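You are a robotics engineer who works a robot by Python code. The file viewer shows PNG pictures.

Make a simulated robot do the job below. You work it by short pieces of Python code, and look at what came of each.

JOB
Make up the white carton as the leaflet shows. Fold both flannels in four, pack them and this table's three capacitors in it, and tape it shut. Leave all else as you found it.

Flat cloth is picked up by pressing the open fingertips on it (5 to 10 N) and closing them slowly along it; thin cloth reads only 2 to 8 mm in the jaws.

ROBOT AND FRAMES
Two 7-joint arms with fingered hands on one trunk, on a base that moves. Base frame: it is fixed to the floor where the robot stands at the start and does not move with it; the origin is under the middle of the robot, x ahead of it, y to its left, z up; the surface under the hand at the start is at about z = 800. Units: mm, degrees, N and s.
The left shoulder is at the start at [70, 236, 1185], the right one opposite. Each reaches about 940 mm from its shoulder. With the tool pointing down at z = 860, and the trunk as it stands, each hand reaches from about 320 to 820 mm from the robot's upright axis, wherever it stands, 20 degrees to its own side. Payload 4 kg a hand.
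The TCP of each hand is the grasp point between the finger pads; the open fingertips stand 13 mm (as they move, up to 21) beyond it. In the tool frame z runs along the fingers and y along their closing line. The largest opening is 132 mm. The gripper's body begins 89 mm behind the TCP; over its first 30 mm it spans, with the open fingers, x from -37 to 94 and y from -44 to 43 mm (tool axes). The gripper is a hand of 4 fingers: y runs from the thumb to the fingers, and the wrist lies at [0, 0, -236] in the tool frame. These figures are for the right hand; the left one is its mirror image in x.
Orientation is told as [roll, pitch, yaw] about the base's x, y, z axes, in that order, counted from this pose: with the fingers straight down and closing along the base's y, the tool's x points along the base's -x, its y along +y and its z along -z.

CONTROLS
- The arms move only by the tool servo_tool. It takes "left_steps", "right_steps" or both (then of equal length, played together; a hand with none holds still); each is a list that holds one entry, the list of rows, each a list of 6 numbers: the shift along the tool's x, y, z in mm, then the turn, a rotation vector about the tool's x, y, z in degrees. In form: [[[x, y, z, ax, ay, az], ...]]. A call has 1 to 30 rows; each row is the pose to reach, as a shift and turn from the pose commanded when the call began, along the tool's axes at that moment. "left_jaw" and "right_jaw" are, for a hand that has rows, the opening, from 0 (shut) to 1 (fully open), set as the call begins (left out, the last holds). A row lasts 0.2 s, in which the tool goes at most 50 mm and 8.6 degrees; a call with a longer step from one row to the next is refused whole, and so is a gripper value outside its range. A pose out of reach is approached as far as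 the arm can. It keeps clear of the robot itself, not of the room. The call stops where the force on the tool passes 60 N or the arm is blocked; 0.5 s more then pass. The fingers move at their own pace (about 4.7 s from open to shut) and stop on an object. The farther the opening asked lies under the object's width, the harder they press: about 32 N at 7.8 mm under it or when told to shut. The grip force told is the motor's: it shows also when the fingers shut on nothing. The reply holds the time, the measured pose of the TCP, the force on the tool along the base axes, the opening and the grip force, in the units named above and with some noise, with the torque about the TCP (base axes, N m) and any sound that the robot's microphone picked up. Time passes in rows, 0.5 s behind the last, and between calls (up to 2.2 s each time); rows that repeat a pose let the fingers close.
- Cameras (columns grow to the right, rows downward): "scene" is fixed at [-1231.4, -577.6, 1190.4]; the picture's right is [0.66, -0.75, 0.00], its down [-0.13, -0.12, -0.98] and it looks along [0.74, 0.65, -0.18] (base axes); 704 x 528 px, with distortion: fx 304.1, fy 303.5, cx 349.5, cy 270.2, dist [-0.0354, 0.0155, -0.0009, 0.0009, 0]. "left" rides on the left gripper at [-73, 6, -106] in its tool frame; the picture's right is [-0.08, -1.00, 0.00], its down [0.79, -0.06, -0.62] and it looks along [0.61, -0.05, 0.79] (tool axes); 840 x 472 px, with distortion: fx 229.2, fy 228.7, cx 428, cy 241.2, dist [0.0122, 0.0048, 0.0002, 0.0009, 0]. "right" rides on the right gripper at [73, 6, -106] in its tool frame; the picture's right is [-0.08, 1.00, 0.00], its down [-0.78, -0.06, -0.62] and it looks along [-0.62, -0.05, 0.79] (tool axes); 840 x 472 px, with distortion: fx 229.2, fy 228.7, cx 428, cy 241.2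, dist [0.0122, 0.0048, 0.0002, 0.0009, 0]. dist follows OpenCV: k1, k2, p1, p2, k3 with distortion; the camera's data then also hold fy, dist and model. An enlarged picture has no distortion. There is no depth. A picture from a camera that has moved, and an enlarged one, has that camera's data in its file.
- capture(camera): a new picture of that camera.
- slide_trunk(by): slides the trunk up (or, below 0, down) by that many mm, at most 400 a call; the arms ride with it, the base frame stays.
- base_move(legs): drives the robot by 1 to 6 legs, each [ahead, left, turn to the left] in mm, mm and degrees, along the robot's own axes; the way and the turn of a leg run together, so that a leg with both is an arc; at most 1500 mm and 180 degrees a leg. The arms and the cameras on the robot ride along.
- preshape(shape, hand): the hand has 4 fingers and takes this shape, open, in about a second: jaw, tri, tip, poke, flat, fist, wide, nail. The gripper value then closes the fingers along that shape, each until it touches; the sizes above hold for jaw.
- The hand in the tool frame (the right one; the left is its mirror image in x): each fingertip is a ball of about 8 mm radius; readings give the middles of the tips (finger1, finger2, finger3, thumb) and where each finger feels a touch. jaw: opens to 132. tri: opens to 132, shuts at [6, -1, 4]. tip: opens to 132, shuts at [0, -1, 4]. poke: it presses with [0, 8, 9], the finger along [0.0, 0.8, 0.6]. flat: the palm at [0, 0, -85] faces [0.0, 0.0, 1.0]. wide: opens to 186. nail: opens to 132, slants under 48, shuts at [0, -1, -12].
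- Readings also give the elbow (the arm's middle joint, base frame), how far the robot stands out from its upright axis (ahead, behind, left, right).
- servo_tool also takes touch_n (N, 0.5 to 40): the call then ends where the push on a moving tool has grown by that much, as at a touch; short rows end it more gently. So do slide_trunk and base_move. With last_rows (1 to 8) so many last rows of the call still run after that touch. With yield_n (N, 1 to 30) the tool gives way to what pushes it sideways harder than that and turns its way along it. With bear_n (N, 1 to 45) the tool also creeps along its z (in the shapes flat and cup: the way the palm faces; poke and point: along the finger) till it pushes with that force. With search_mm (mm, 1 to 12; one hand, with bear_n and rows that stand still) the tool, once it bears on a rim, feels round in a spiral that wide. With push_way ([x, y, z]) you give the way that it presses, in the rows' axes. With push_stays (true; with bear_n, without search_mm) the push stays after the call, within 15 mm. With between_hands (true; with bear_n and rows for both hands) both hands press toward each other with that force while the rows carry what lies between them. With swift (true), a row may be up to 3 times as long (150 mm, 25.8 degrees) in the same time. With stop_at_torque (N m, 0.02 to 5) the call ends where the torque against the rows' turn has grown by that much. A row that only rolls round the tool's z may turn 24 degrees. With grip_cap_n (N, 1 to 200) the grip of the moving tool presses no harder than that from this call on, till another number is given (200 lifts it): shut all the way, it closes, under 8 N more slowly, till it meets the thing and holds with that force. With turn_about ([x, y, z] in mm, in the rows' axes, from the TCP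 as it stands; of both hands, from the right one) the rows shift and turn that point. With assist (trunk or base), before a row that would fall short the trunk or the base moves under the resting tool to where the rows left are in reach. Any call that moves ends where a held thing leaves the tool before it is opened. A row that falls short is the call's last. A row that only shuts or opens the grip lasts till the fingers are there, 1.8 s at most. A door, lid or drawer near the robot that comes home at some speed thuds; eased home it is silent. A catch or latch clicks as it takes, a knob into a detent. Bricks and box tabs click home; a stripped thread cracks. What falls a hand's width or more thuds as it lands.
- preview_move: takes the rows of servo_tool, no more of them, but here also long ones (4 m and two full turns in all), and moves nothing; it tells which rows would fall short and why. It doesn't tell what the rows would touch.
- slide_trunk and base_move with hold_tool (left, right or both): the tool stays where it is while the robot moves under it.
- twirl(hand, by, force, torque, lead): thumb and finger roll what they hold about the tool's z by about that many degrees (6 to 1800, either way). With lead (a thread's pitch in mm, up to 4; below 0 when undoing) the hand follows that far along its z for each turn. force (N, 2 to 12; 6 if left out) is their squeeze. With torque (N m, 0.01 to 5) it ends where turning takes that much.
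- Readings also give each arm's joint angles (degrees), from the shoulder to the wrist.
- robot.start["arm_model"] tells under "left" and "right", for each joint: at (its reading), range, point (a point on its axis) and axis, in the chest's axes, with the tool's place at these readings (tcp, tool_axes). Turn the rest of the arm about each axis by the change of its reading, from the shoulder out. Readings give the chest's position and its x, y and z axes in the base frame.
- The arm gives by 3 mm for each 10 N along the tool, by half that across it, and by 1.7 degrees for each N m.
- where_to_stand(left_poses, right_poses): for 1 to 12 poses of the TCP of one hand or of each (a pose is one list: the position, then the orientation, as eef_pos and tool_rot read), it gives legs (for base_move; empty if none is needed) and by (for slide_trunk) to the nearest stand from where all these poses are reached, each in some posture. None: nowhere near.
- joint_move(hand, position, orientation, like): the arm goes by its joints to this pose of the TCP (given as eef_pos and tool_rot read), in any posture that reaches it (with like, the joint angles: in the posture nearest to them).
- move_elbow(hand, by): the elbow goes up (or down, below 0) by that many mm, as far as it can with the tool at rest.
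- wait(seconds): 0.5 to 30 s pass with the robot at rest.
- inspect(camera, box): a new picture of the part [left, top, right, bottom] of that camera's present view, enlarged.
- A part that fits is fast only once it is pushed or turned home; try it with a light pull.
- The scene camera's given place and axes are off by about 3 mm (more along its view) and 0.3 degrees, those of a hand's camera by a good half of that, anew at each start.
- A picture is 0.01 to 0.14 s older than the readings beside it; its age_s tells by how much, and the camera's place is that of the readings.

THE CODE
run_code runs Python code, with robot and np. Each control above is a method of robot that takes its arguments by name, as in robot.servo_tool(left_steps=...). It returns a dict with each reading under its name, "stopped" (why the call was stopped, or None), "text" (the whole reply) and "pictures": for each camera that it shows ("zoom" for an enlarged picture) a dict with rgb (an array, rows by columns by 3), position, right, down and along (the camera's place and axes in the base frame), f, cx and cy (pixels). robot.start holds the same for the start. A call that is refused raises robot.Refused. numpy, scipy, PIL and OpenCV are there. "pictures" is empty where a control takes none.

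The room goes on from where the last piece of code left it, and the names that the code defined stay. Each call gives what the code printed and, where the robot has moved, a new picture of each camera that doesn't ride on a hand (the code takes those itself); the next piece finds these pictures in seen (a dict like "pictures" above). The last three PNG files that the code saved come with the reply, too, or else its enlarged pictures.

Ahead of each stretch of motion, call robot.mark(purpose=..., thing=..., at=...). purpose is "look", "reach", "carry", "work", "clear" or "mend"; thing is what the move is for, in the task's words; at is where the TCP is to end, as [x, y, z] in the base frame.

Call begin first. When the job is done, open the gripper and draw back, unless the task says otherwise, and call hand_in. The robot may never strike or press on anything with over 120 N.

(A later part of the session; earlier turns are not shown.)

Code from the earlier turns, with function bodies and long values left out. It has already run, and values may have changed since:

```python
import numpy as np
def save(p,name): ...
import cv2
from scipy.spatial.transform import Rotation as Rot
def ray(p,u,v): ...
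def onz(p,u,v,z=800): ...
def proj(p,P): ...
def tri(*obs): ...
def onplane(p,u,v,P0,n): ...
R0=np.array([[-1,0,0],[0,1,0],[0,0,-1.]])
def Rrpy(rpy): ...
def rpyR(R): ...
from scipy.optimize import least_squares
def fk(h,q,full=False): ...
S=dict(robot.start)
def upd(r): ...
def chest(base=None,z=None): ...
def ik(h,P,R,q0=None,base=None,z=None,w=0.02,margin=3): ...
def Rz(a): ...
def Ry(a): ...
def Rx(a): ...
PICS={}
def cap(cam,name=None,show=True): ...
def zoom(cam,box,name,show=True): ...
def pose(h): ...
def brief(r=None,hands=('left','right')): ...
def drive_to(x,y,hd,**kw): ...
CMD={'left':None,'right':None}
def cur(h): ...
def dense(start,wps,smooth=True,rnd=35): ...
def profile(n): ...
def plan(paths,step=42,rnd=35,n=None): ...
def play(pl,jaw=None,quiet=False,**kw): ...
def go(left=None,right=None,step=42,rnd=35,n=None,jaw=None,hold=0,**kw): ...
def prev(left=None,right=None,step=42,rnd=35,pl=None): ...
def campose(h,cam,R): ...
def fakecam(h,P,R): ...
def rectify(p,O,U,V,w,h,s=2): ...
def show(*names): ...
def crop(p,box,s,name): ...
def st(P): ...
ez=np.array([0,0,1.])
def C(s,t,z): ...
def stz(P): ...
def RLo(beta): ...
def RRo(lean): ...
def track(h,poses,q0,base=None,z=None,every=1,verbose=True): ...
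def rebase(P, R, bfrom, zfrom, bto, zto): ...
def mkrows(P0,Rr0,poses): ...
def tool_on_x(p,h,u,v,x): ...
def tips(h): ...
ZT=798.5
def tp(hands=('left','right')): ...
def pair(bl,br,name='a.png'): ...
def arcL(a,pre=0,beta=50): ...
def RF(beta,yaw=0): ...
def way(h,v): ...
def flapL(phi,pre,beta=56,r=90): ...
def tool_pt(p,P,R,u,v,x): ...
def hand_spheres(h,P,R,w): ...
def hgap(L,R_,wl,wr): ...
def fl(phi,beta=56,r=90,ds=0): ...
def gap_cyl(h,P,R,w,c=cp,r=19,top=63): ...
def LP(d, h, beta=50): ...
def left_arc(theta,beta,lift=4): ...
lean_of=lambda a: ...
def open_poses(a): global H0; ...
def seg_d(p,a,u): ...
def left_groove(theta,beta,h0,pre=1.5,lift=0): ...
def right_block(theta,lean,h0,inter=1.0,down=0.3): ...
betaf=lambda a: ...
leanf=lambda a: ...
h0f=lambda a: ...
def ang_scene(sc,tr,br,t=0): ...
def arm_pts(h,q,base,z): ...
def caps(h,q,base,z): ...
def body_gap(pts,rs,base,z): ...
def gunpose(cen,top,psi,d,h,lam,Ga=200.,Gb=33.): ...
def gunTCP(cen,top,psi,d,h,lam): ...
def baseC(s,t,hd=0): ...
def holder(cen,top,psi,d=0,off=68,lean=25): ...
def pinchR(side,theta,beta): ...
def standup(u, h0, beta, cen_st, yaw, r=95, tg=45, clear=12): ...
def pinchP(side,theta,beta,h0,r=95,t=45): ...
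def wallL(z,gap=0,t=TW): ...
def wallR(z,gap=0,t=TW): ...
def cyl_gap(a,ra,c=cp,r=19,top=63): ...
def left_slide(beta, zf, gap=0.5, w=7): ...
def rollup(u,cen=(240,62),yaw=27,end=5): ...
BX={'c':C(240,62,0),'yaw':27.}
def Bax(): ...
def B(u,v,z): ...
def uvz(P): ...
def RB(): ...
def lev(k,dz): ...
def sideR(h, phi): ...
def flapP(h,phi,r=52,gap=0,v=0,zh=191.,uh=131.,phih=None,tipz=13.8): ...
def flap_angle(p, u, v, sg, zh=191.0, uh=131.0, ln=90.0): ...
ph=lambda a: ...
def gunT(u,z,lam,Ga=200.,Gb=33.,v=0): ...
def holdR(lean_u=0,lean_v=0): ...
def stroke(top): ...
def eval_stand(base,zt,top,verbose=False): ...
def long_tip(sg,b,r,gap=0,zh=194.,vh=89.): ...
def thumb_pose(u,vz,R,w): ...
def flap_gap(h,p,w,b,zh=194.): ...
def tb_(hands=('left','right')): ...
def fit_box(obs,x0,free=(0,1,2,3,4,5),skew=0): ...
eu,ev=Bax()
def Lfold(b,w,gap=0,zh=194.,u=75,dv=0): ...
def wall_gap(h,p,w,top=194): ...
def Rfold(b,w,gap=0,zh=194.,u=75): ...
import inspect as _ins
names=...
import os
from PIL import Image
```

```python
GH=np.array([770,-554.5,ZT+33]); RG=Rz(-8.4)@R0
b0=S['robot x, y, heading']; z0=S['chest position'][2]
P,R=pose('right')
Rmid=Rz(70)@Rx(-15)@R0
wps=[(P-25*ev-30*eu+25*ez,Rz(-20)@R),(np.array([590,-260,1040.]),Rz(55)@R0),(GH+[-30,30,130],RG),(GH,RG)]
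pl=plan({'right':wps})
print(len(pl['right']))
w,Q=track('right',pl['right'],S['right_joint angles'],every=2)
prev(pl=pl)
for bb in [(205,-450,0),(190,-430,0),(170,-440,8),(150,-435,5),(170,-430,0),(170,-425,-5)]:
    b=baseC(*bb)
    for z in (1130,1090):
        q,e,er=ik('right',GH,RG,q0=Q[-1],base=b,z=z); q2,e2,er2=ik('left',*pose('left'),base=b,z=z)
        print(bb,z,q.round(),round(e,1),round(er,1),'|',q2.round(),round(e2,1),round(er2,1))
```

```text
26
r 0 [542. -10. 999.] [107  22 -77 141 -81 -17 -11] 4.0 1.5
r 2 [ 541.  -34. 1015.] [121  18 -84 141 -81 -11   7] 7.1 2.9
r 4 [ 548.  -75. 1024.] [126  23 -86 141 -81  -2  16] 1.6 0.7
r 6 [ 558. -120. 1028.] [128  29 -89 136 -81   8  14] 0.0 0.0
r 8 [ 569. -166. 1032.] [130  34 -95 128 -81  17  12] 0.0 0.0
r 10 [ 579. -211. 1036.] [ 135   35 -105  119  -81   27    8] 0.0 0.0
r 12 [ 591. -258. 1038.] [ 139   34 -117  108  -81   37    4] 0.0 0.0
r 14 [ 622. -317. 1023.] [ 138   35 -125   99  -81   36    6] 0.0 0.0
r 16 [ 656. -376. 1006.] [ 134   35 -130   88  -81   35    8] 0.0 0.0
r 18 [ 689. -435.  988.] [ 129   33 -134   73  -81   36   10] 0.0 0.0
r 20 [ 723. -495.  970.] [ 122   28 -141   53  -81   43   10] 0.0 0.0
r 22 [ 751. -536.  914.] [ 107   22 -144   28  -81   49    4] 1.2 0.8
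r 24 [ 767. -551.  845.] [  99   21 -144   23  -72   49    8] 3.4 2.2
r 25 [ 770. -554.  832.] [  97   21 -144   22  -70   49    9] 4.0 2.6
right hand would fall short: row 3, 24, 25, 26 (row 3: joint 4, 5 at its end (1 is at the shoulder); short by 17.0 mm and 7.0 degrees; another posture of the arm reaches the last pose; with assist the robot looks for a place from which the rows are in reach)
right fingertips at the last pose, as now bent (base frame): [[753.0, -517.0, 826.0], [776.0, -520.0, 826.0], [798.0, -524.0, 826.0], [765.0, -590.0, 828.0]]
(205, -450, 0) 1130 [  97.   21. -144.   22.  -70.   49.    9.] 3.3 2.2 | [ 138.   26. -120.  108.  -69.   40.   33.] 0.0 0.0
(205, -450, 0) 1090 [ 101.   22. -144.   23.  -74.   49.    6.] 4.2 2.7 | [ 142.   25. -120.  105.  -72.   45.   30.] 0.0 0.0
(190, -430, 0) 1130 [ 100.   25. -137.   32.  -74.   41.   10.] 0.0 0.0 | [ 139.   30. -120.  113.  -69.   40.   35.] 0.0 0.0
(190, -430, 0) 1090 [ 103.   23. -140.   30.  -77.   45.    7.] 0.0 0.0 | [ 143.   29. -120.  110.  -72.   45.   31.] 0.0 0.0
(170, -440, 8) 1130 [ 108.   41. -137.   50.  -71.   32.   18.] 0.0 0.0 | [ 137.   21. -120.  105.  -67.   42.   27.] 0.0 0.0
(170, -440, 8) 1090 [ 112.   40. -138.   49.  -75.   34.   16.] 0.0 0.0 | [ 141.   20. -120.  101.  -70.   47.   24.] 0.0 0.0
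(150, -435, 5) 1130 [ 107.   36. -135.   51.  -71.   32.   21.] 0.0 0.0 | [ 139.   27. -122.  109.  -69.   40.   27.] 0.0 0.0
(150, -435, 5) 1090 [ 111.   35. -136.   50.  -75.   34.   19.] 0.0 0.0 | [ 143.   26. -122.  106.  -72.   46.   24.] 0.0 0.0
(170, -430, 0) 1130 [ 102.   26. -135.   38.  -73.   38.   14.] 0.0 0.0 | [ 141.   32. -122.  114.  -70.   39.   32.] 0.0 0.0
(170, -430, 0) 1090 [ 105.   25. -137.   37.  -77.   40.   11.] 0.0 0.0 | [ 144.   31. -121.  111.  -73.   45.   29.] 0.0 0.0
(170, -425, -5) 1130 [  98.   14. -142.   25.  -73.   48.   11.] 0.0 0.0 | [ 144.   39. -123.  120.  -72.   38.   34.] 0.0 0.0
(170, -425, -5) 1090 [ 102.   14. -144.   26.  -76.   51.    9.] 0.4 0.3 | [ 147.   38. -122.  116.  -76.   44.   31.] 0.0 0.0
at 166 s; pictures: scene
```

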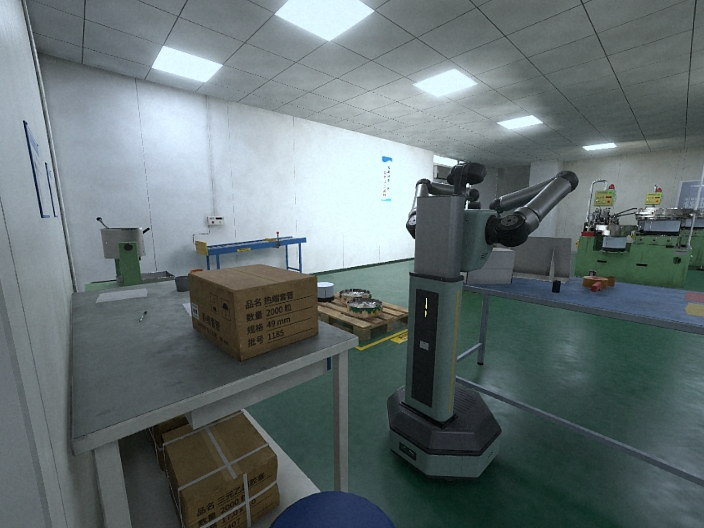

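```python
tb_()
P,R=pose('right')
wps=[(P-8*ev-45*eu+28*ez,Rz(-4)@Rot.from_rotvec(eu*np.radians(0)).as_matrix()@Rrpy([-28,0,124])),(np.array([600,-260,1040.]),Rz(55)@R0),(np.array([715,-505,975.]),Rz(-10)@R0)]
pl=plan({'right':wps},step=45)
print(len(pl['right']))
w,Q=track('right',pl['right'],S['right_joint angles'],every=3)
for p_,r_ in pl['right'][:10]:
    hs,hr=hand_spheres('right',p_,r_,60); U=np.array([uvz(x) for x in hs])
    d=np.linalg.norm(np.maximum(np.abs(U-[0,-9,98])-[134,94,99],0),axis=1)-hr
    print(uvz(p_).round(),round(d.min()),round(hgap(pose('left'),(p_,r_),54,60)))
prev(pl=pl)
```

```text
left [ 71.    1.8 209.7] [[94.3, -35.1, 206.2], [71.4, -34.1, 206.3], [48.5, -34.4, 206.0], [70.9, 35.0, 205.5]]
  right [  72.6 -103.7  197.8] [[49.6, -124.7, 170.3], [72.7, -125.2, 170.0], [96.0, -124.9, 170.5], [72.2, -75.5, 221.1]]
22
r 0 [ 546.  -11. 1000.] [119  25 -90 141 -66 -14 -14] 0.1 0.0
r 3 [ 567.  -64. 1026.] [124  27 -89 128 -74  10 -14] 0.0 0.0
r 6 [ 579. -133. 1031.] [126  31 -92 122 -81  19  -6] 0.0 0.0
r 9 [ 590. -202. 1036.] [ 133   33 -105  114  -81   29    0] 0.0 0.0
r 12 [ 607. -275. 1036.] [ 138   33 -121  103  -81   38    3] 0.0 0.0
r 15 [ 647. -360. 1013.] [ 136   35 -129   91  -81   36   10] 0.0 0.0
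r 18 [ 687. -445.  991.] [ 130   34 -136   73  -81   37   15] 0.0 0.0
r 21 [ 715. -505.  975.] [ 123   29 -142   54  -81   43   17] 0.0 0.0
[  66. -105.  202.] 18 14
[  52. -107.  211.] 22 14
[  32. -112.  222.] 27 21
[  11. -121.  227.] 35 44
[ -10. -132.  229.] 35 70
[ -30. -143.  231.] 35 98
[ -51. -154.  232.] 38 119
[ -72. -165.  234.] 45 132
[ -92. -176.  236.] 54 147
[-113. -187.  237.] 66 166
every row is in reach
right fingertips at the last pose, as now bent (base frame): [[699.0, -468.0, 969.0], [721.0, -471.0, 969.0], [744.0, -476.0, 969.0], [709.0, -541.0, 971.0]]
at 166 s; pictures: scene
```

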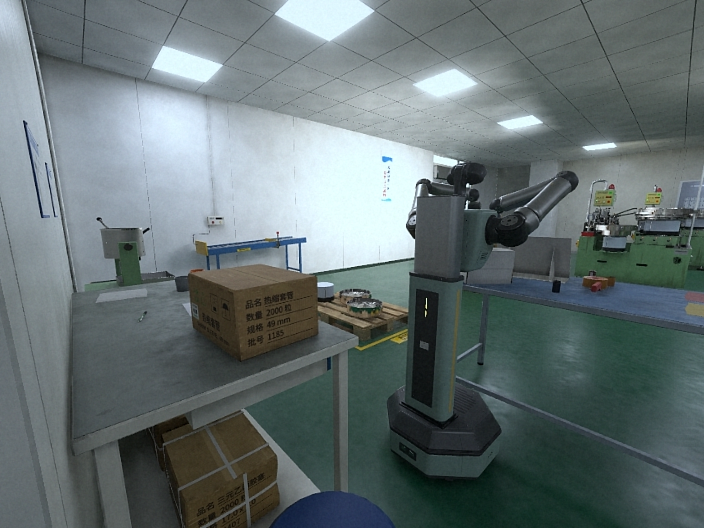

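```python
robot.mark(purpose='reach',thing='tape gun',at=[770,-554.5,831.5])
r=play(pl,jaw={'right':0.45})
brief(r,hands=('left',))
cap('right','r30'); cap('left','l30')
```

```text
t 171.7 stopped=None base=[136.3, -8.5, -7.0] chestz=1129.4
 R P[715.5, -505.6, 974.3] rpy[0.2, 0.0, -9.9] F[0.1, 0.5, 0.2] M[-0.09, 0.03, 0.0] w58.4 g0.0 q[125, 30, -143, 56, -79, 43, 19]
  >> left_touch: [[-24.3, 36.8, 14.7], [-2.9, 36.8, 14.0], -, [-2.1, -40.1, 12.9]] | right joints allow a turn about the tool's z of: [150.0, -190.0]
t 171.7 stopped=None base=[136.3, -8.5, -7.0] chestz=1129.4
 L P[625.9, 58.2, 1006.5] rpy[2.2, -0.1, 127.6] F[-0.6, 0.5, 14.2] M[0.19, -0.21, 0.02] w56.0 g0.7 q[138, 26, -120, 109, -69, 40, 33]
  >> left_touch: [[-24.3, 36.8, 14.7], [-2.9, 36.8, 14.0], -, [-2.1, -40.1, 12.9]] | right joints allow a turn about the tool's z of: [150.0, -190.0]
at 172 s; pictures: scene, r30.png, l30.png
```

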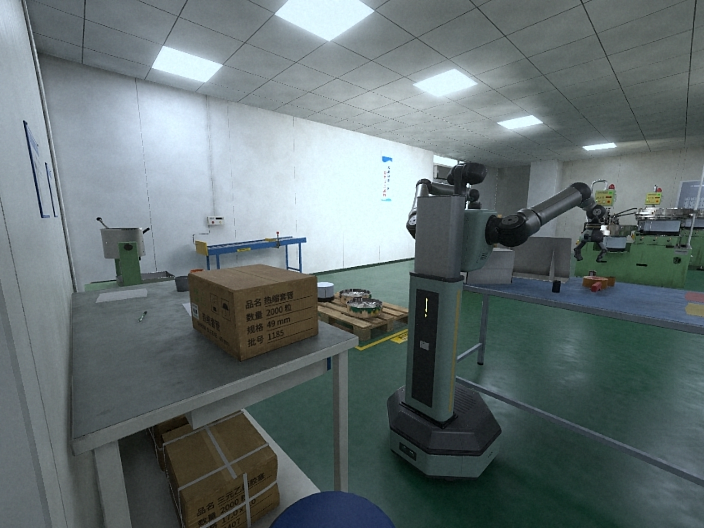

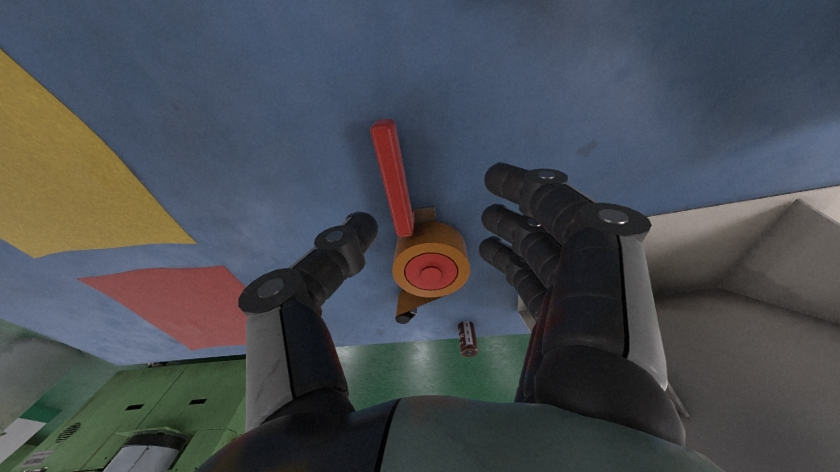

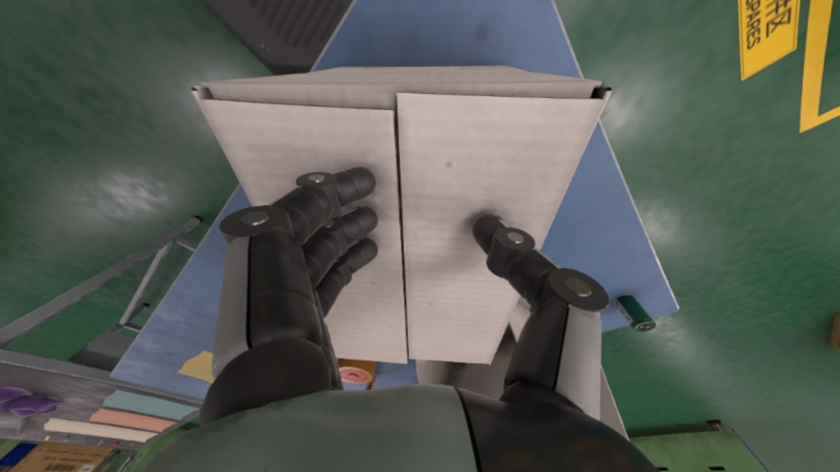

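```python
zoom('right',[310,105,530,345],'g3'); zoom('right',[370,265,490,365],'g4')
p=PICS['r30']
im=rectify(p,np.array([650,-480,ZT+50]),np.array([1,0,0.]),np.array([0,-1,0.]),360,190,s=3); Image.fromarray(im).save('a.png')
```

```text
at 172 s; pictures: g3.png, g4.png, a.png
```

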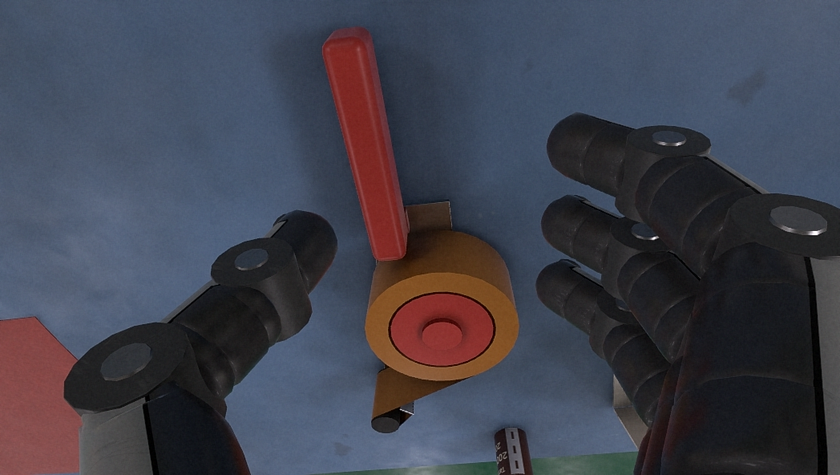

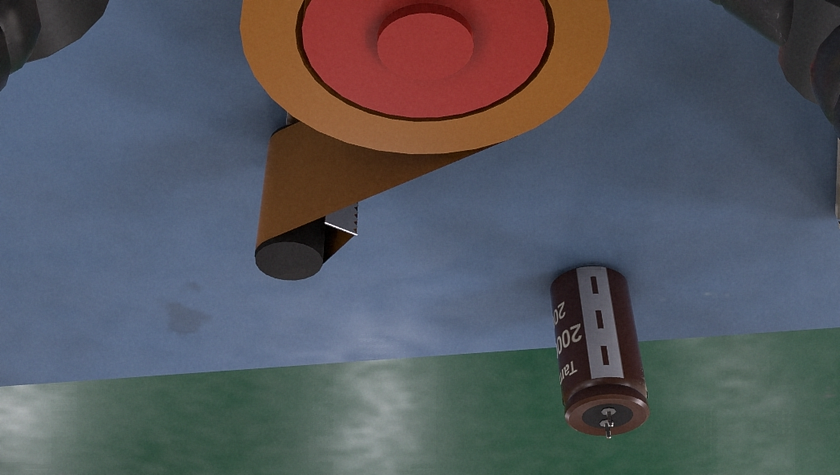

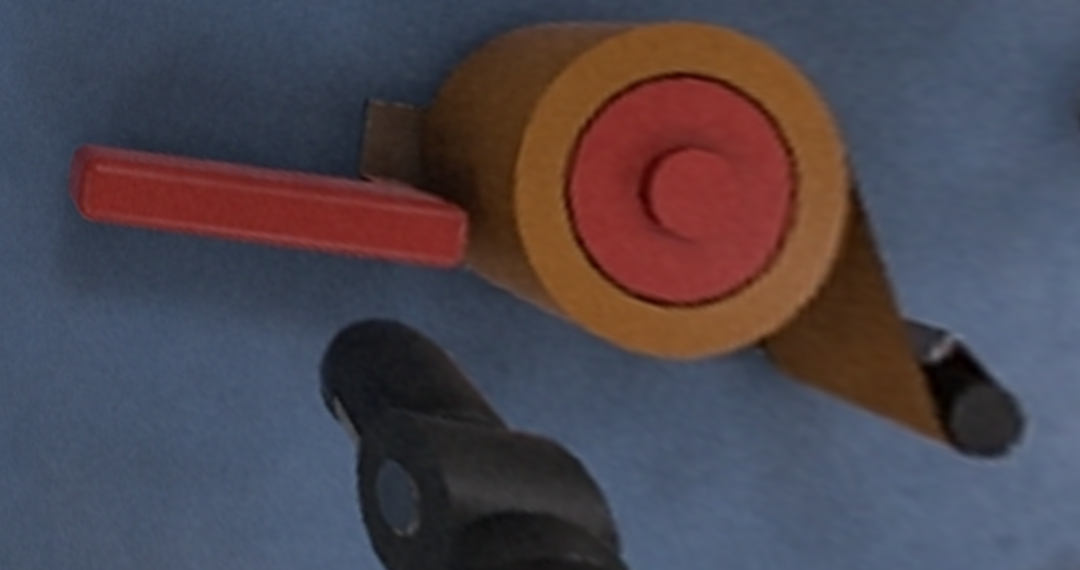

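```python
g1,g2,g3,g4=[PICS[k] for k in('g1','g2','g3','g4')]
print('roller',tri((g4,289,260),(g1,560,174),(g2,551,167)))
print('blade tip',tri((g4,357,235),(g1,479,209)))
print('blade base',tri((g4,324,222),(g1,500,243)))
print('hub',tri((g4,425,45),(g2,281,176)),tri((g3,442,335),(g2,281,176)))
print('handle root top',tri((g3,390,257),(g2,341,246)))
print('handle end top',tri((g3,346,41),(g2,258,306)))
print('brown cap top',tri((g4,607,413),(g2,235,73)))
for z in (44,46,48):
    print(z,[onz(g3,u,v,ZT+z).round(1).tolist() for u,v in((322,47),(373,38),(373,257),(407,257))])
print('plate',[onz(g3,u,v,ZT+2).round(1).tolist() for u,v in((406,205),(450,201),(452,229))])
print('plate g1',[onz(g1,u,v,ZT+2).round(1).tolist() for u,v in((308,249),(364,187),(389,310),(379,358))])
print('roll rim',[onz(g3,u,v,ZT+52).round(1).tolist() for u,v in((365,325),(519,325),(442,273),(442,380))])
print('cap base',[onz(g4,u,v,ZT).round(1).tolist() for u,v in((551,285),(627,279),(590,265))])
```

```text
roller (array([ 967.8, -613.2,  856.6]), [1.9, 0.7, 1.5])
blade tip (array([ 960.1, -587.3,  855.6]), [0.7, 0.7])
blade base (array([ 950.4, -596.2,  855. ]), [0.9, 0.9])
hub (array([ 870.2, -540.1,  859. ]), [1.1, 1.1]) (array([ 870.1, -540.1,  859. ]), [1.1, 1.1])
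handle root top (array([ 804.5, -559. ,  847.1]), [0.2, 0.2])
handle end top (array([ 679. , -541.2,  845.5]), [0.5, 0.5])
brown cap top (array([1093.8, -518.1,  862.8]), [1.7, 1.7])
44 [[679.1, -553.6, 842.5], [681.4, -528.4, 842.5], [805.0, -571.4, 842.5], [810.5, -549.8, 842.5]]
46 [[678.8, -553.1, 844.5], [681.1, -528.1, 844.5], [803.6, -570.7, 844.5], [809.1, -549.3, 844.5]]
48 [[678.5, -552.5, 846.5], [680.8, -527.7, 846.5], [802.3, -570.0, 846.5], [807.7, -548.8, 846.5]]
plate [[795.7, -548.3, 800.5], [800.3, -517.3, 800.5], [823.4, -521.2, 800.5]]
plate g1 [[937.2, -573.9, 800.5], [953.8, -591.9, 800.5], [917.7, -604.1, 800.5], [904.0, -601.7, 800.5]]
roll rim [[855.5, -594.1, 850.5], [882.9, -487.3, 850.5], [823.0, -529.4, 850.5], [929.2, -555.5, 850.5]]
cap base [[1100.9, -537.3, 798.5], [1104.8, -502.7, 798.5], [1089.4, -517.4, 798.5]]
at 172 s; pictures: none, as the robot has not moved
```

```python
robot.mark(purpose='reach',thing='tape gun',at=[768,-553.8,832])
r=drive_to(*baseC(168,-437,3),hold_tool='left'); CMD['left']=CMD['right']=None
brief(r); print(r['text'][-700:])
cap('right','r31'); cap('left','l31')
```

```text
t 173.2 stopped=None base=[145.7, -43.1, -4.5] chestz=1129.3
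 L P[626.7, 57.7, 1006.5] rpy[1.9, 0.2, 127.7] F[-0.6, -0.1, 15.1] M[0.27, -0.28, 0.06] w57.2 g0.2 q[139, 29, -121, 111, -69, 39, 30]
 R P[746.7, -513.7, 974.3] rpy[0.2, 0.0, -7.2] F[-0.2, 0.3, 0.1] M[-0.05, -0.03, 0.0] w58.4 g0.0 q[125, 30, -143, 57, -79, 43, 19]
  >> left_touch: [[-27.3, 36.9, 13.5], [-5.0, 37.3, 13.5], -, [-4.0, -40.8, 13.0]]
2, 39.2, 30.2]
left_elbow: [462.0, 309.1, 1360.1]
right_eef_pos: [746.7, -513.7, 974.3]
right_tool_rot: [0.2, 0.0, -7.2]
right_force: [-0.2, 0.3, 0.1]
right_moment: [-0.05, -0.03, 0.0]
right_width: 58.4
right_gripper_force: 0.0
right_shape: jaw
right_fingertips: [[22.5, 36.7, 4.7], [0.1, 36.5, 4.6], [-23.4, 37.2, 5.3], [0.3, -38.9, 2.7]]
right_joint angles: [124.8, 29.8, -143.0, 56.6, -79.4, 42.9, 19.3]
right_elbow: [451.0, -462.1, 1285.9]
trunk travel left (down, up): [-609.0, 331.0]
robot x, y, heading: [145.7, -43.1, -4.5]
stands out: [690.0, 290.0, 460.0, 490.0]
chest position: [146.2, -45.9, 1129.3]
chest axes: [[0.9969, -0.079, -0.0025], [0.079, 0.9969, 0.0007], [0.0024, -0.0009, 1.0]]
at 173 s; pictures: scene, r31.png, l31.png
```

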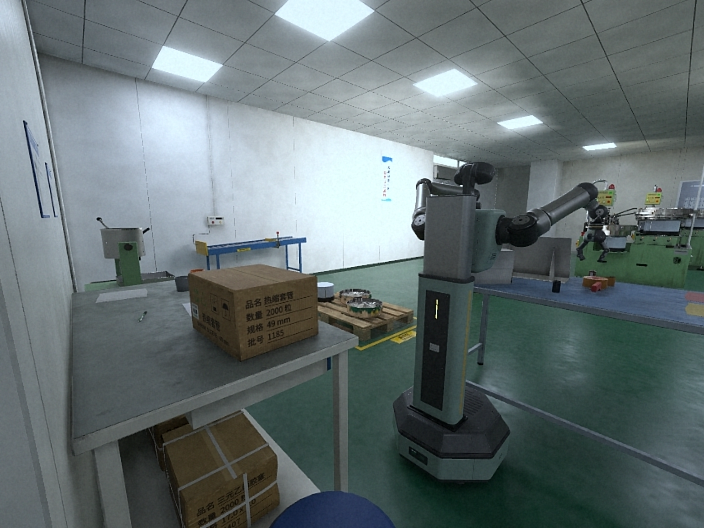

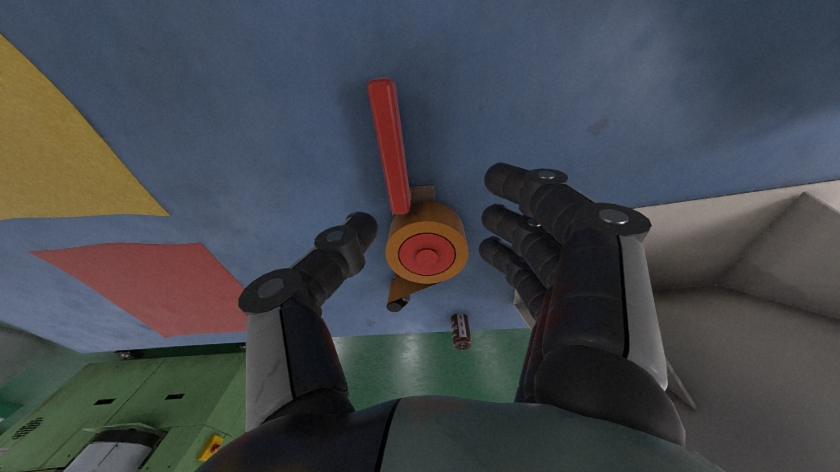

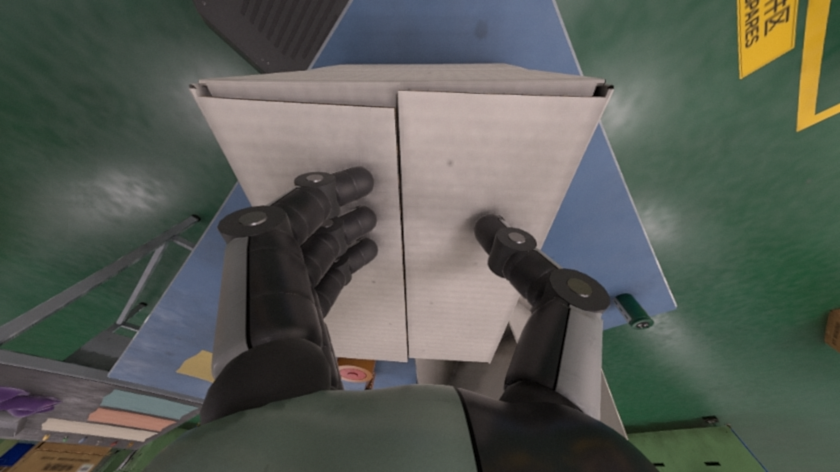

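```python
RG=Rz(-8.2)@R0; GH=np.array([770.5,-553.5,ZT+34])
pl=plan({'right':[(GH+[-3,2,70],RG),(GH,RG)]},step=36)
prev(pl=pl)
r=play(pl,jaw={'right':0.40})
cap('right','r32')
```

```text
every row is in reach
right fingertips at the last pose, as now bent (base frame): [[753.0, -514.0, 828.0], [776.0, -517.0, 828.0], [798.0, -521.0, 828.0], [765.0, -593.0, 830.0]]
t 174.9 stopped=None base=[145.7, -43.1, -4.5] chestz=1129.6
 R P[771.1, -553.1, 832.1] rpy[0.0, -0.1, -8.2] F[-0.1, 0.2, 0.2] M[-0.04, -0.01, -0.01] w52.8 g0.1 q[105, 31, -137, 43, -70, 37, 18]
  >> left_touch: [[-26.4, 37.4, 14.0], [-6.0, 37.4, 13.6], -, [-3.8, -41.9, 13.0]] | right joints allow a turn about the tool's z of: [170.0, -190.0]
at 175 s; pictures: scene, r32.png
```

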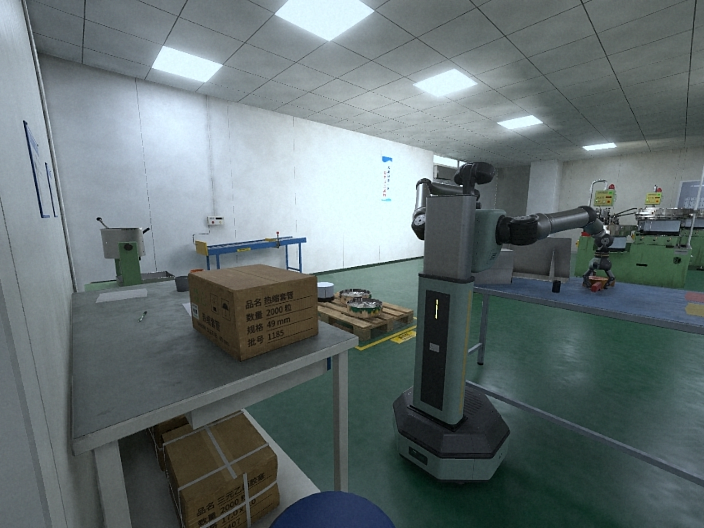

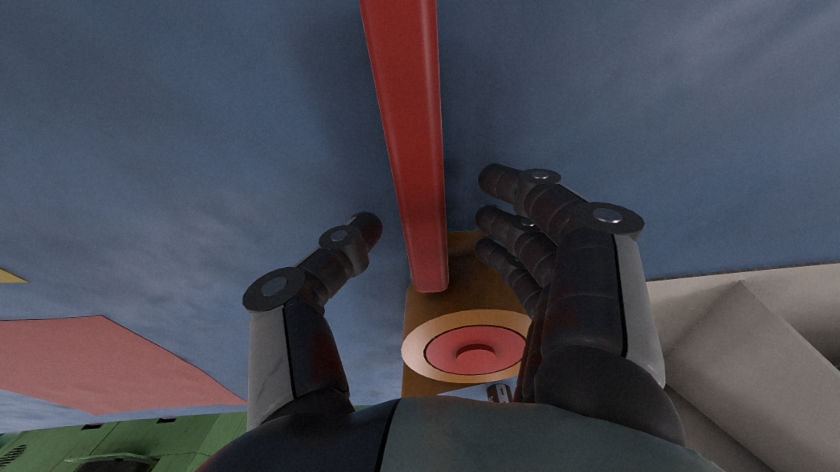

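```python
p=PICS['r32']; P,R=pose('right')
for z in (44,):
    print([ (R.T@(onz(p,u,v,ZT+z)-P)).round(1).tolist() for u,v in((360,0),(437,0),(411,288),(448,288))])
print('hub',R.T@(onz(p,476,355,859)-P))
r=play({'right':[cur('right')]},jaw={'right':0})
print(S['right_touch'],S['right_fingertips'])
cap('right','r33')
```

```text
[[88.9, -13.7, -10.6], [87.2, 8.6, -10.6], [-38.9, -14.6, -10.3], [-40.6, 9.0, -10.3]]
hub [-96.3  26.8 -26.7]
t 177.1 stopped=None base=[145.7, -43.1, -4.5] chestz=1129.6
 R P[770.8, -553.5, 831.8] rpy[-0.1, 0.0, -8.2] F[-0.7, 0.0, 0.2] M[-0.04, -0.03, -0.03] w18.4 g32.3 q[105, 31, -137, 43, -70, 37, 18]
  >> left_mean force: [-1.1, 0.56, 15.07] | left_touch: [[-25.5, 37.2, 13.6], [-5.0, 36.1, 14.1], -, [-4.1, -41.6, 13.0]] | right_mean force: [-0.06, 0.23, 0.41] | right_touch: [[23.6, 9.8, 5.0], [-0.3, 8.7, 5.0], [-22.2, 8.9, 5.5], [0.1, -12.8, 3.9]] | right joints allow a turn about the tool's z of: [170.0, -190.0]
[[23.6, 9.8, 5.0], [-0.3, 8.7, 5.0], [-22.2, 8.9, 5.5], [0.1, -12.8, 3.9]] [[24.1, 14.0, 4.9], [-0.6, 14.2, 4.6], [-22.5, 13.3, 5.2], [-0.2, -19.0, 3.4]]
at 177 s; pictures: scene, r33.png
```

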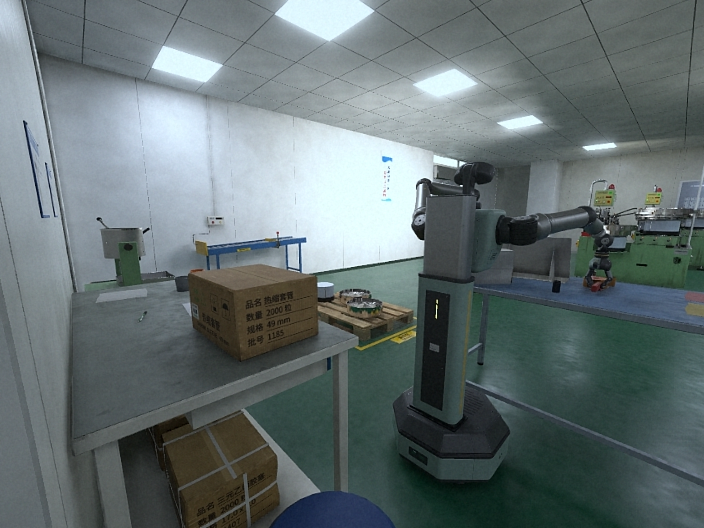

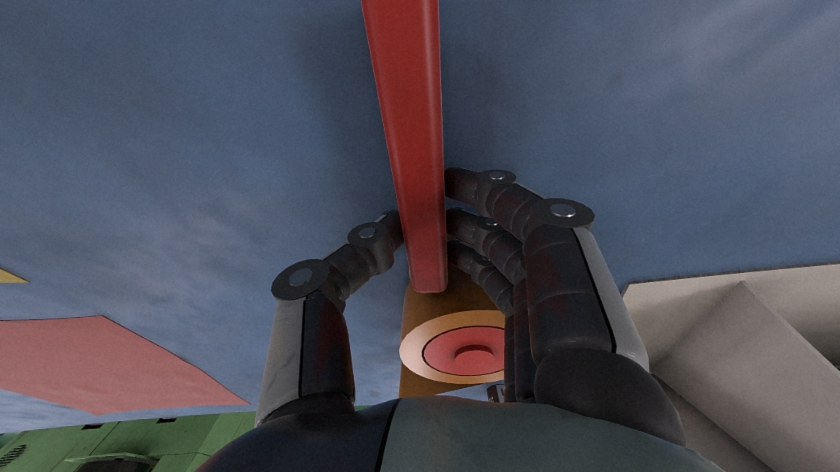

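```python
GUN_HOME=pose('right')
robot.mark(purpose='carry',thing='tape gun',at=[740,-540,930])
r=go(right=[(GH+[0,0,25],RG),(GH+[-30,8,100],RG)],step=25)
print(S['right_touch'],S['right_fingertips'])
cap('right','r34'); zoom('scene',[560,225,660,300],'sg')
```

```text
t 178.9 stopped=None base=[145.7, -43.1, -4.5] chestz=1129.6
 R P[739.7, -545.7, 931.5] rpy[-0.1, 0.5, -8.2] F[0.2, -0.1, -4.2] M[-0.04, 0.38, 0.01] w18.0 g31.8 q[118, 35, -136, 54, -82, 35, 16]
  >> left_touch: [[-25.5, 37.4, 14.1], [-4.4, 37.3, 14.0], -, [-3.3, -40.6, 12.3]] | right_touch: [[22.9, 9.2, 4.2], [0.2, 9.7, 3.3], [-23.1, 10.0, 6.1], [0.4, -12.2, 2.7]] | right joints allow a turn about the tool's z of: [150.0, -190.0]
[[22.9, 9.2, 4.2], [0.2, 9.7, 3.3], [-23.1, 10.0, 6.1], [0.4, -12.2, 2.7]] [[24.1, 14.0, 4.9], [-0.2, 15.6, 4.7], [-23.1, 14.7, 5.6], [0.0, -19.2, 1.6]]
at 179 s; pictures: scene, r34.png, sg.png
```

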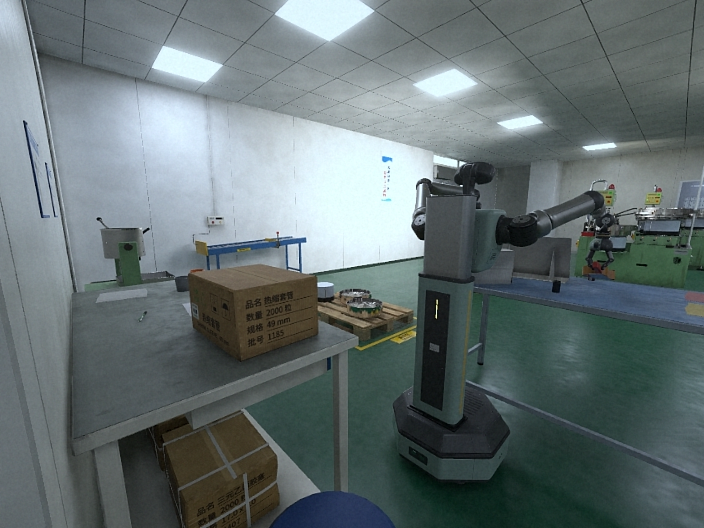

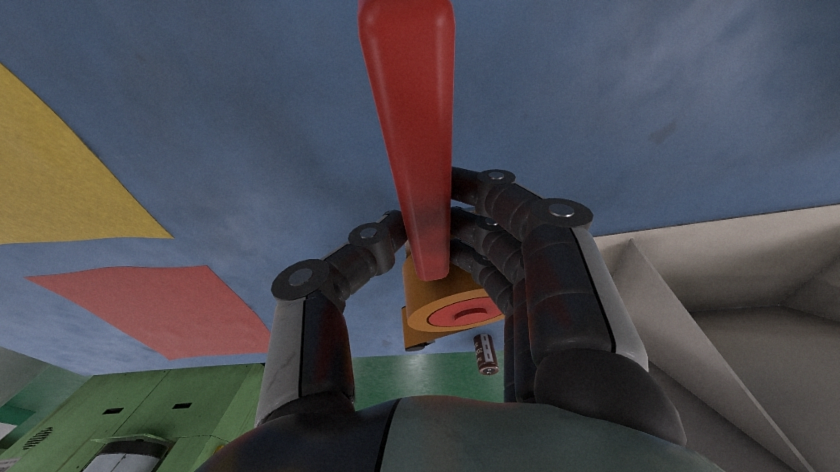

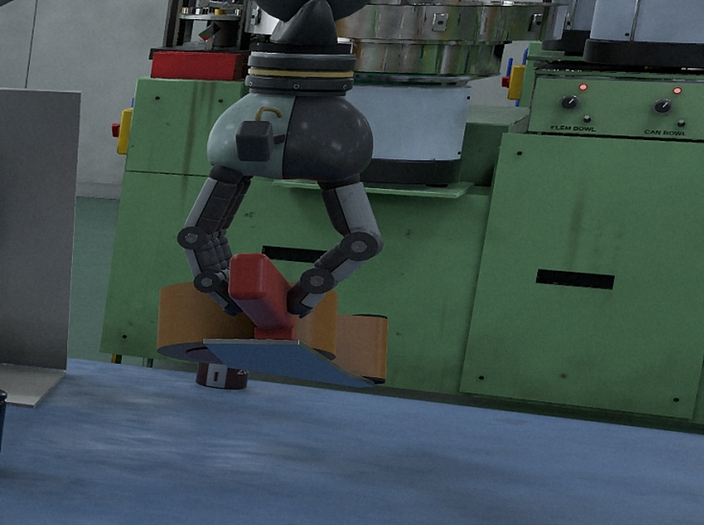

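```python
zoom('right',[380,250,530,365],'g5'); zoom('right',[300,0,560,300],'g6'); brief()
```

```text
t 178.9 stopped=None base=[145.7, -43.1, -4.5] chestz=1129.6
 L P[626.6, 57.6, 1006.5] rpy[1.8, 0.1, 127.7] F[-2.0, 1.3, 15.4] M[0.29, -0.31, 0.05] w57.2 g0.6 q[139, 29, -121, 111, -69, 39, 30]
 R P[739.7, -545.7, 931.5] rpy[-0.1, 0.5, -8.2] F[0.2, -0.1, -4.2] M[-0.04, 0.38, 0.01] w18.0 g31.8 q[118, 35, -136, 54, -82, 35, 16]
at 179 s; pictures: g5.png, g6.png
```

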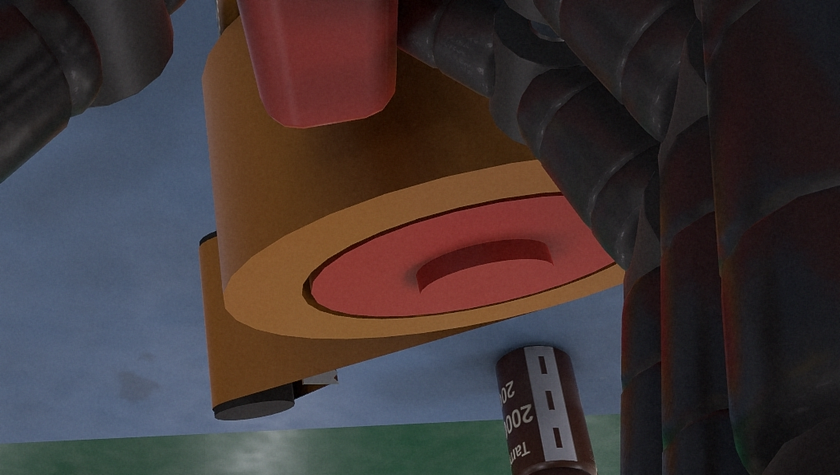

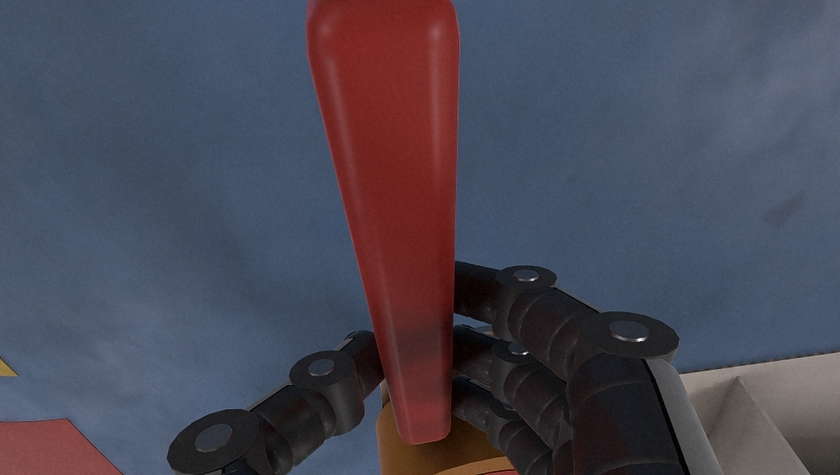

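```python
def circ(ca,cb,r,c,n=180):
    t=np.linspace(0,2*np.pi,n); return np.stack([ca+r*np.cos(t),cb+r*np.sin(t),np.full(n,c)],1)
def seg(a,b,n=40): return np.array(a,float)+(np.array(b,float)-np.array(a,float))*np.linspace(0,1,n)[:,None]
GM={'roll':circ(97,28.2,55,24),'red':circ(97,28.2,37,24.5),'hub':circ(97,28.2,15,30),'roller':circ(204.3,-30.3,12,27),'rollerb':circ(204.3,-30.3,12,-27),'rollb':circ(97,28.2,55,-24),
    'blade':seg((193,-5.8,-26),(193,-5.8,26)),'hl':seg((-92,10,14),(36,10,14)),'hr':seg((-92,-10,14),(36,-10,14)),'he':seg((-91,-10,15),(-91,10,15)),'ho':seg((36,-10,15),(36,10,15))}
GHOME=(np.array([770,-554,ZT+30.]),Rz(-8.2))
def overlay(p,curves,name=None,col=(0,255,0)):
    im=p['rgb'].copy()
    for c in curves:
        c=np.array(c); ok=(c-np.array(p['position']))@p['along']>5
        if ok.sum()<2: continue
        q=proj(p,c[ok]); q=q[(np.abs(q)<5000).all(1)]
        if len(q)>1: cv2.polylines(im,[np.round(q*16).astype(np.int32)],False,col,1,cv2.LINE_AA,4)
    if name: Image.fromarray(im).save(name)
    return im
def gcurves(G): return [v@G[1].T+G[0] for v in GM.values()]
ims=[overlay(PICS[k],gcurves(GHOME)) for k in('g3','g4','r33','g2')]
def grid(ims,nc=2):
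    H=max(i.shape[0] for i in ims); W=max(i.shape[1] for i in ims); nr=(len(ims)+nc-1)//nc
    o=np.zeros((H*nr,W*nc,3),np.uint8)
    for k,i in enumerate(ims): o[k//nc*H:k//nc*H+i.shape[0],k%nc*W:k%nc*W+i.shape[1]]=i
    return o
Image.fromarray(grid(ims)).save('a.png')
```

```text
at 179 s; pictures: a.png
```

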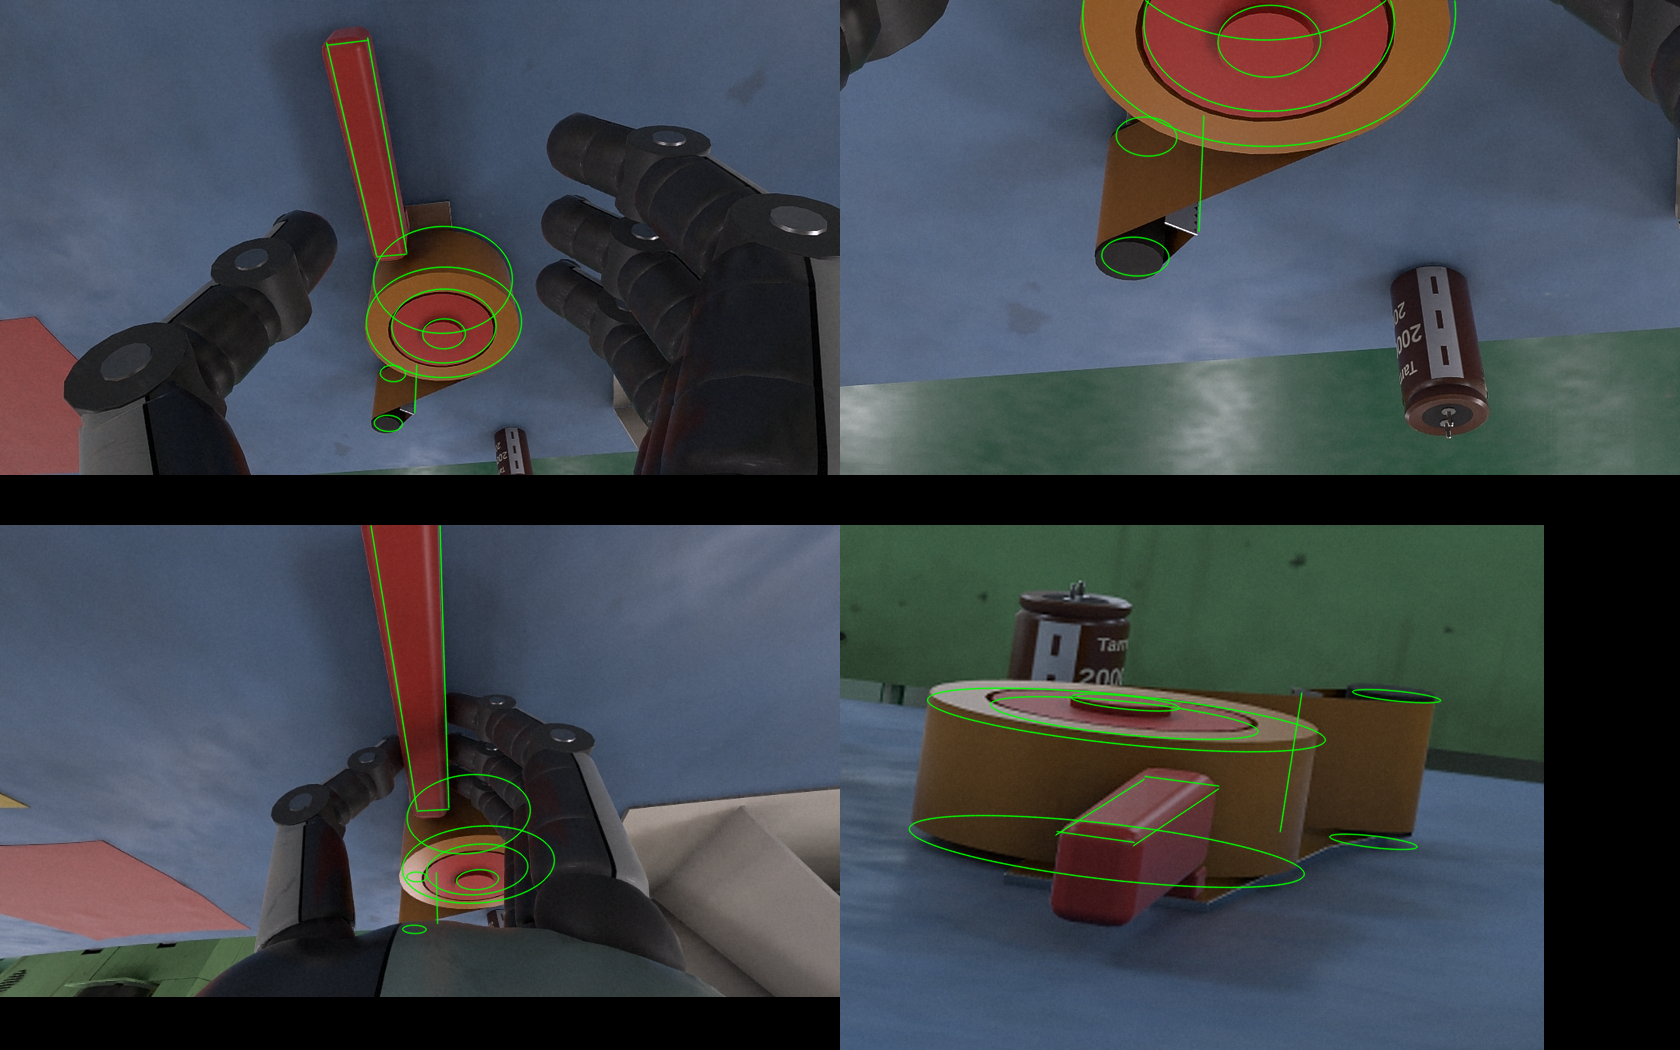

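```python
def cdist(p,curve,uv):
    q=proj(p,curve); a=q[:-1]; d=q[1:]-a; out=[]
    for x in np.array(uv,float):
        t=np.clip(((x-a)*d).sum(1)/((d*d).sum(1)+1e-9),0,1); e=x-(a+d*t[:,None]); n=np.linalg.norm(e,axis=1); i=n.argmin()
        out.append(n[i]*np.sign(d[i,0]*e[i,1]-d[i,1]*e[i,0])/p['f']*250)
    return np.array(out)
W=lambda c,G=GHOME:c@G[1].T+G[0]
r32=PICS['r32']
ob={'roll':[(g3,[(365,325),(519,325),(442,273),(442,380)]),(g4,[(241,25),(610,20),(425,153)]),(r32,[(401,350),(468,309),(470,382)])],
    'red':[(g3,[(390,327),(495,326),(442,293),(442,365)]),(g4,[(303,30),(548,30),(425,118)]),(r32,[(425,352),(472,326),(470,374)])],
    'hub':[(g3,[(422,335),(462,335),(442,349)]),(g4,[(378,45),(473,45),(425,78),(425,13)]),(r32,[(456,356),(496,355),(476,367)])]}
def f(x):
    cs={'roll':circ(x[0],x[1],x[2],x[3]),'red':circ(x[0],x[1],x[4],x[5]),'hub':circ(x[0],x[1],x[6],x[7])}
    return np.concatenate([cdist(p,W(cs[k]),uv) for k in ob for p,uv in ob[k]])
s=least_squares(f,[97,27,53,26,36,27,14,31],diff_step=1e-3); print(s.x,np.abs(s.fun).max()); x=s.x
GM.update({'roll':circ(x[0],x[1],x[2],x[3]),'red':circ(x[0],x[1],x[4],x[5]),'hub':circ(x[0],x[1],x[6],x[7]),'rollb':circ(x[0],x[1],x[2],x[3]-48)})
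cz=x[3]+2
for nm,(u,v) in {'roller':(289,260),'tip':(357,235),'base':(324,222)}.items(): print(nm,GHOME[1].T@(onz(g4,u,v,ZT+30+cz)-GHOME[0]))
print(np.linalg.norm(onz(g4,255,258,ZT+30+cz)-onz(g4,323,261,ZT+30+cz)))
```

```text
[95.6 27.2 53.4 29.4 36.  29.7 14.1 33.2] 0.9825389148832174
roller [199.7 -31.3  31.4]
tip [187.5  -5.4  31.4]
base [178.9 -15.6  31.4]
23.908567195429587
at 179 s; pictures: none, as the robot has not moved
```

```python
c0=5.2
GHOME=(np.array([770,-554,ZT+30.+c0]),Rz(-8.2))
RO=np.array([199.7,-31.3,0]); BL=np.array([187.5,-5.4,0]); HB=np.array([95.6,27.2,0])
GM={'roll':circ(95.6,27.2,53.4,24.2),'red':circ(95.6,27.2,36,24.5),'hub':circ(95.6,27.2,14.1,28),'rollb':circ(95.6,27.2,53.4,-24.2),
    'roller':circ(199.7,-31.3,12,26.2),'rollerb':circ(199.7,-31.3,12,-26.2),'blade':seg((187.5,-5.4,-26),(187.5,-5.4,26)),'bladet':seg((187.5,-5.4,26),(178.9,-15.6,26)),
    'hl':seg((-88,10,13),(35,10,13)),'hr':seg((-88,-10.5,13),(35,-10.5,13)),'ho':seg((35,-10,14),(35,10,14))}
g5,g6=PICS['g5'],PICS['g6']
def fit_gun(obs,G0,reg=0.02):
    def mk(x): return (G0[0]+x[:3],Rot.from_rotvec(np.radians(x[3:])).as_matrix()@G0[1])
    def f(x):
        G=mk(x); return np.r_[np.concatenate([cdist(p,W(GM[k],G),uv) for p,k,uv in obs]),reg*x]
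    s=least_squares(f,np.zeros(6),diff_step=None,x_scale=1.0,jac='3-point'); return mk(s.x),s.fun[:-6]
P,R=pose('right')
G0=(P+[0,0,1],Rz(-8.2)@Ry(15))
obs=[(g5,'roll',[(223,300),(240,325),(300,337),(400,335),(500,316),(600,281),(240,265),(300,220),(400,184),(500,164)]),
     (g5,'red',[(311,290),(400,316),(500,303),(600,270),(400,226),(500,199)]),
     (g5,'hub',[(419,290),(486,258),(553,262),(486,297)][:3]),
     (g5,'roller',[(214,413),(294,403),(254,419),(254,399)]),(g5,'rollerb',[(200,240),(212,232)]),
     (g6,'hl',[(458,60),(456,200),(452,400)]),(g6,'hr',[(312,70),(345,225),(390,410)])]
G,res=fit_gun(obs,G0); print(res.round(1))
GT=(R.T@(G[0]-P),R.T@G[1]); print(GT[0],np.degrees(Rot.from_matrix(R0.T@GT[1]).as_rotvec()))
print('roller in tool',GT[0]+GT[1]@RO)
Image.fromarray(grid([overlay(PICS[k],gcurves(G)) for k in('g5','g6','r34','sg')])).save('a.png')
```

```text
[-0.6  0.6  0.2  0.5 -0.1 -1.7 -0.2  1.3  0.6 -0.7 -0.8  0.1  0.6  0.6  0.2  0.3 -0.   0.4 -0.7  0.4 -0.4  0.5  0.7 -0.7 -1.3  0.3 -0.8 -1.5 -1.
  1.8  1.3]
[ 2.4 -1.6 -2.9] [-7.9 18.   0.5]
roller in tool [-188.5  -35.2   54.4]
at 179 s; pictures: a.png
```

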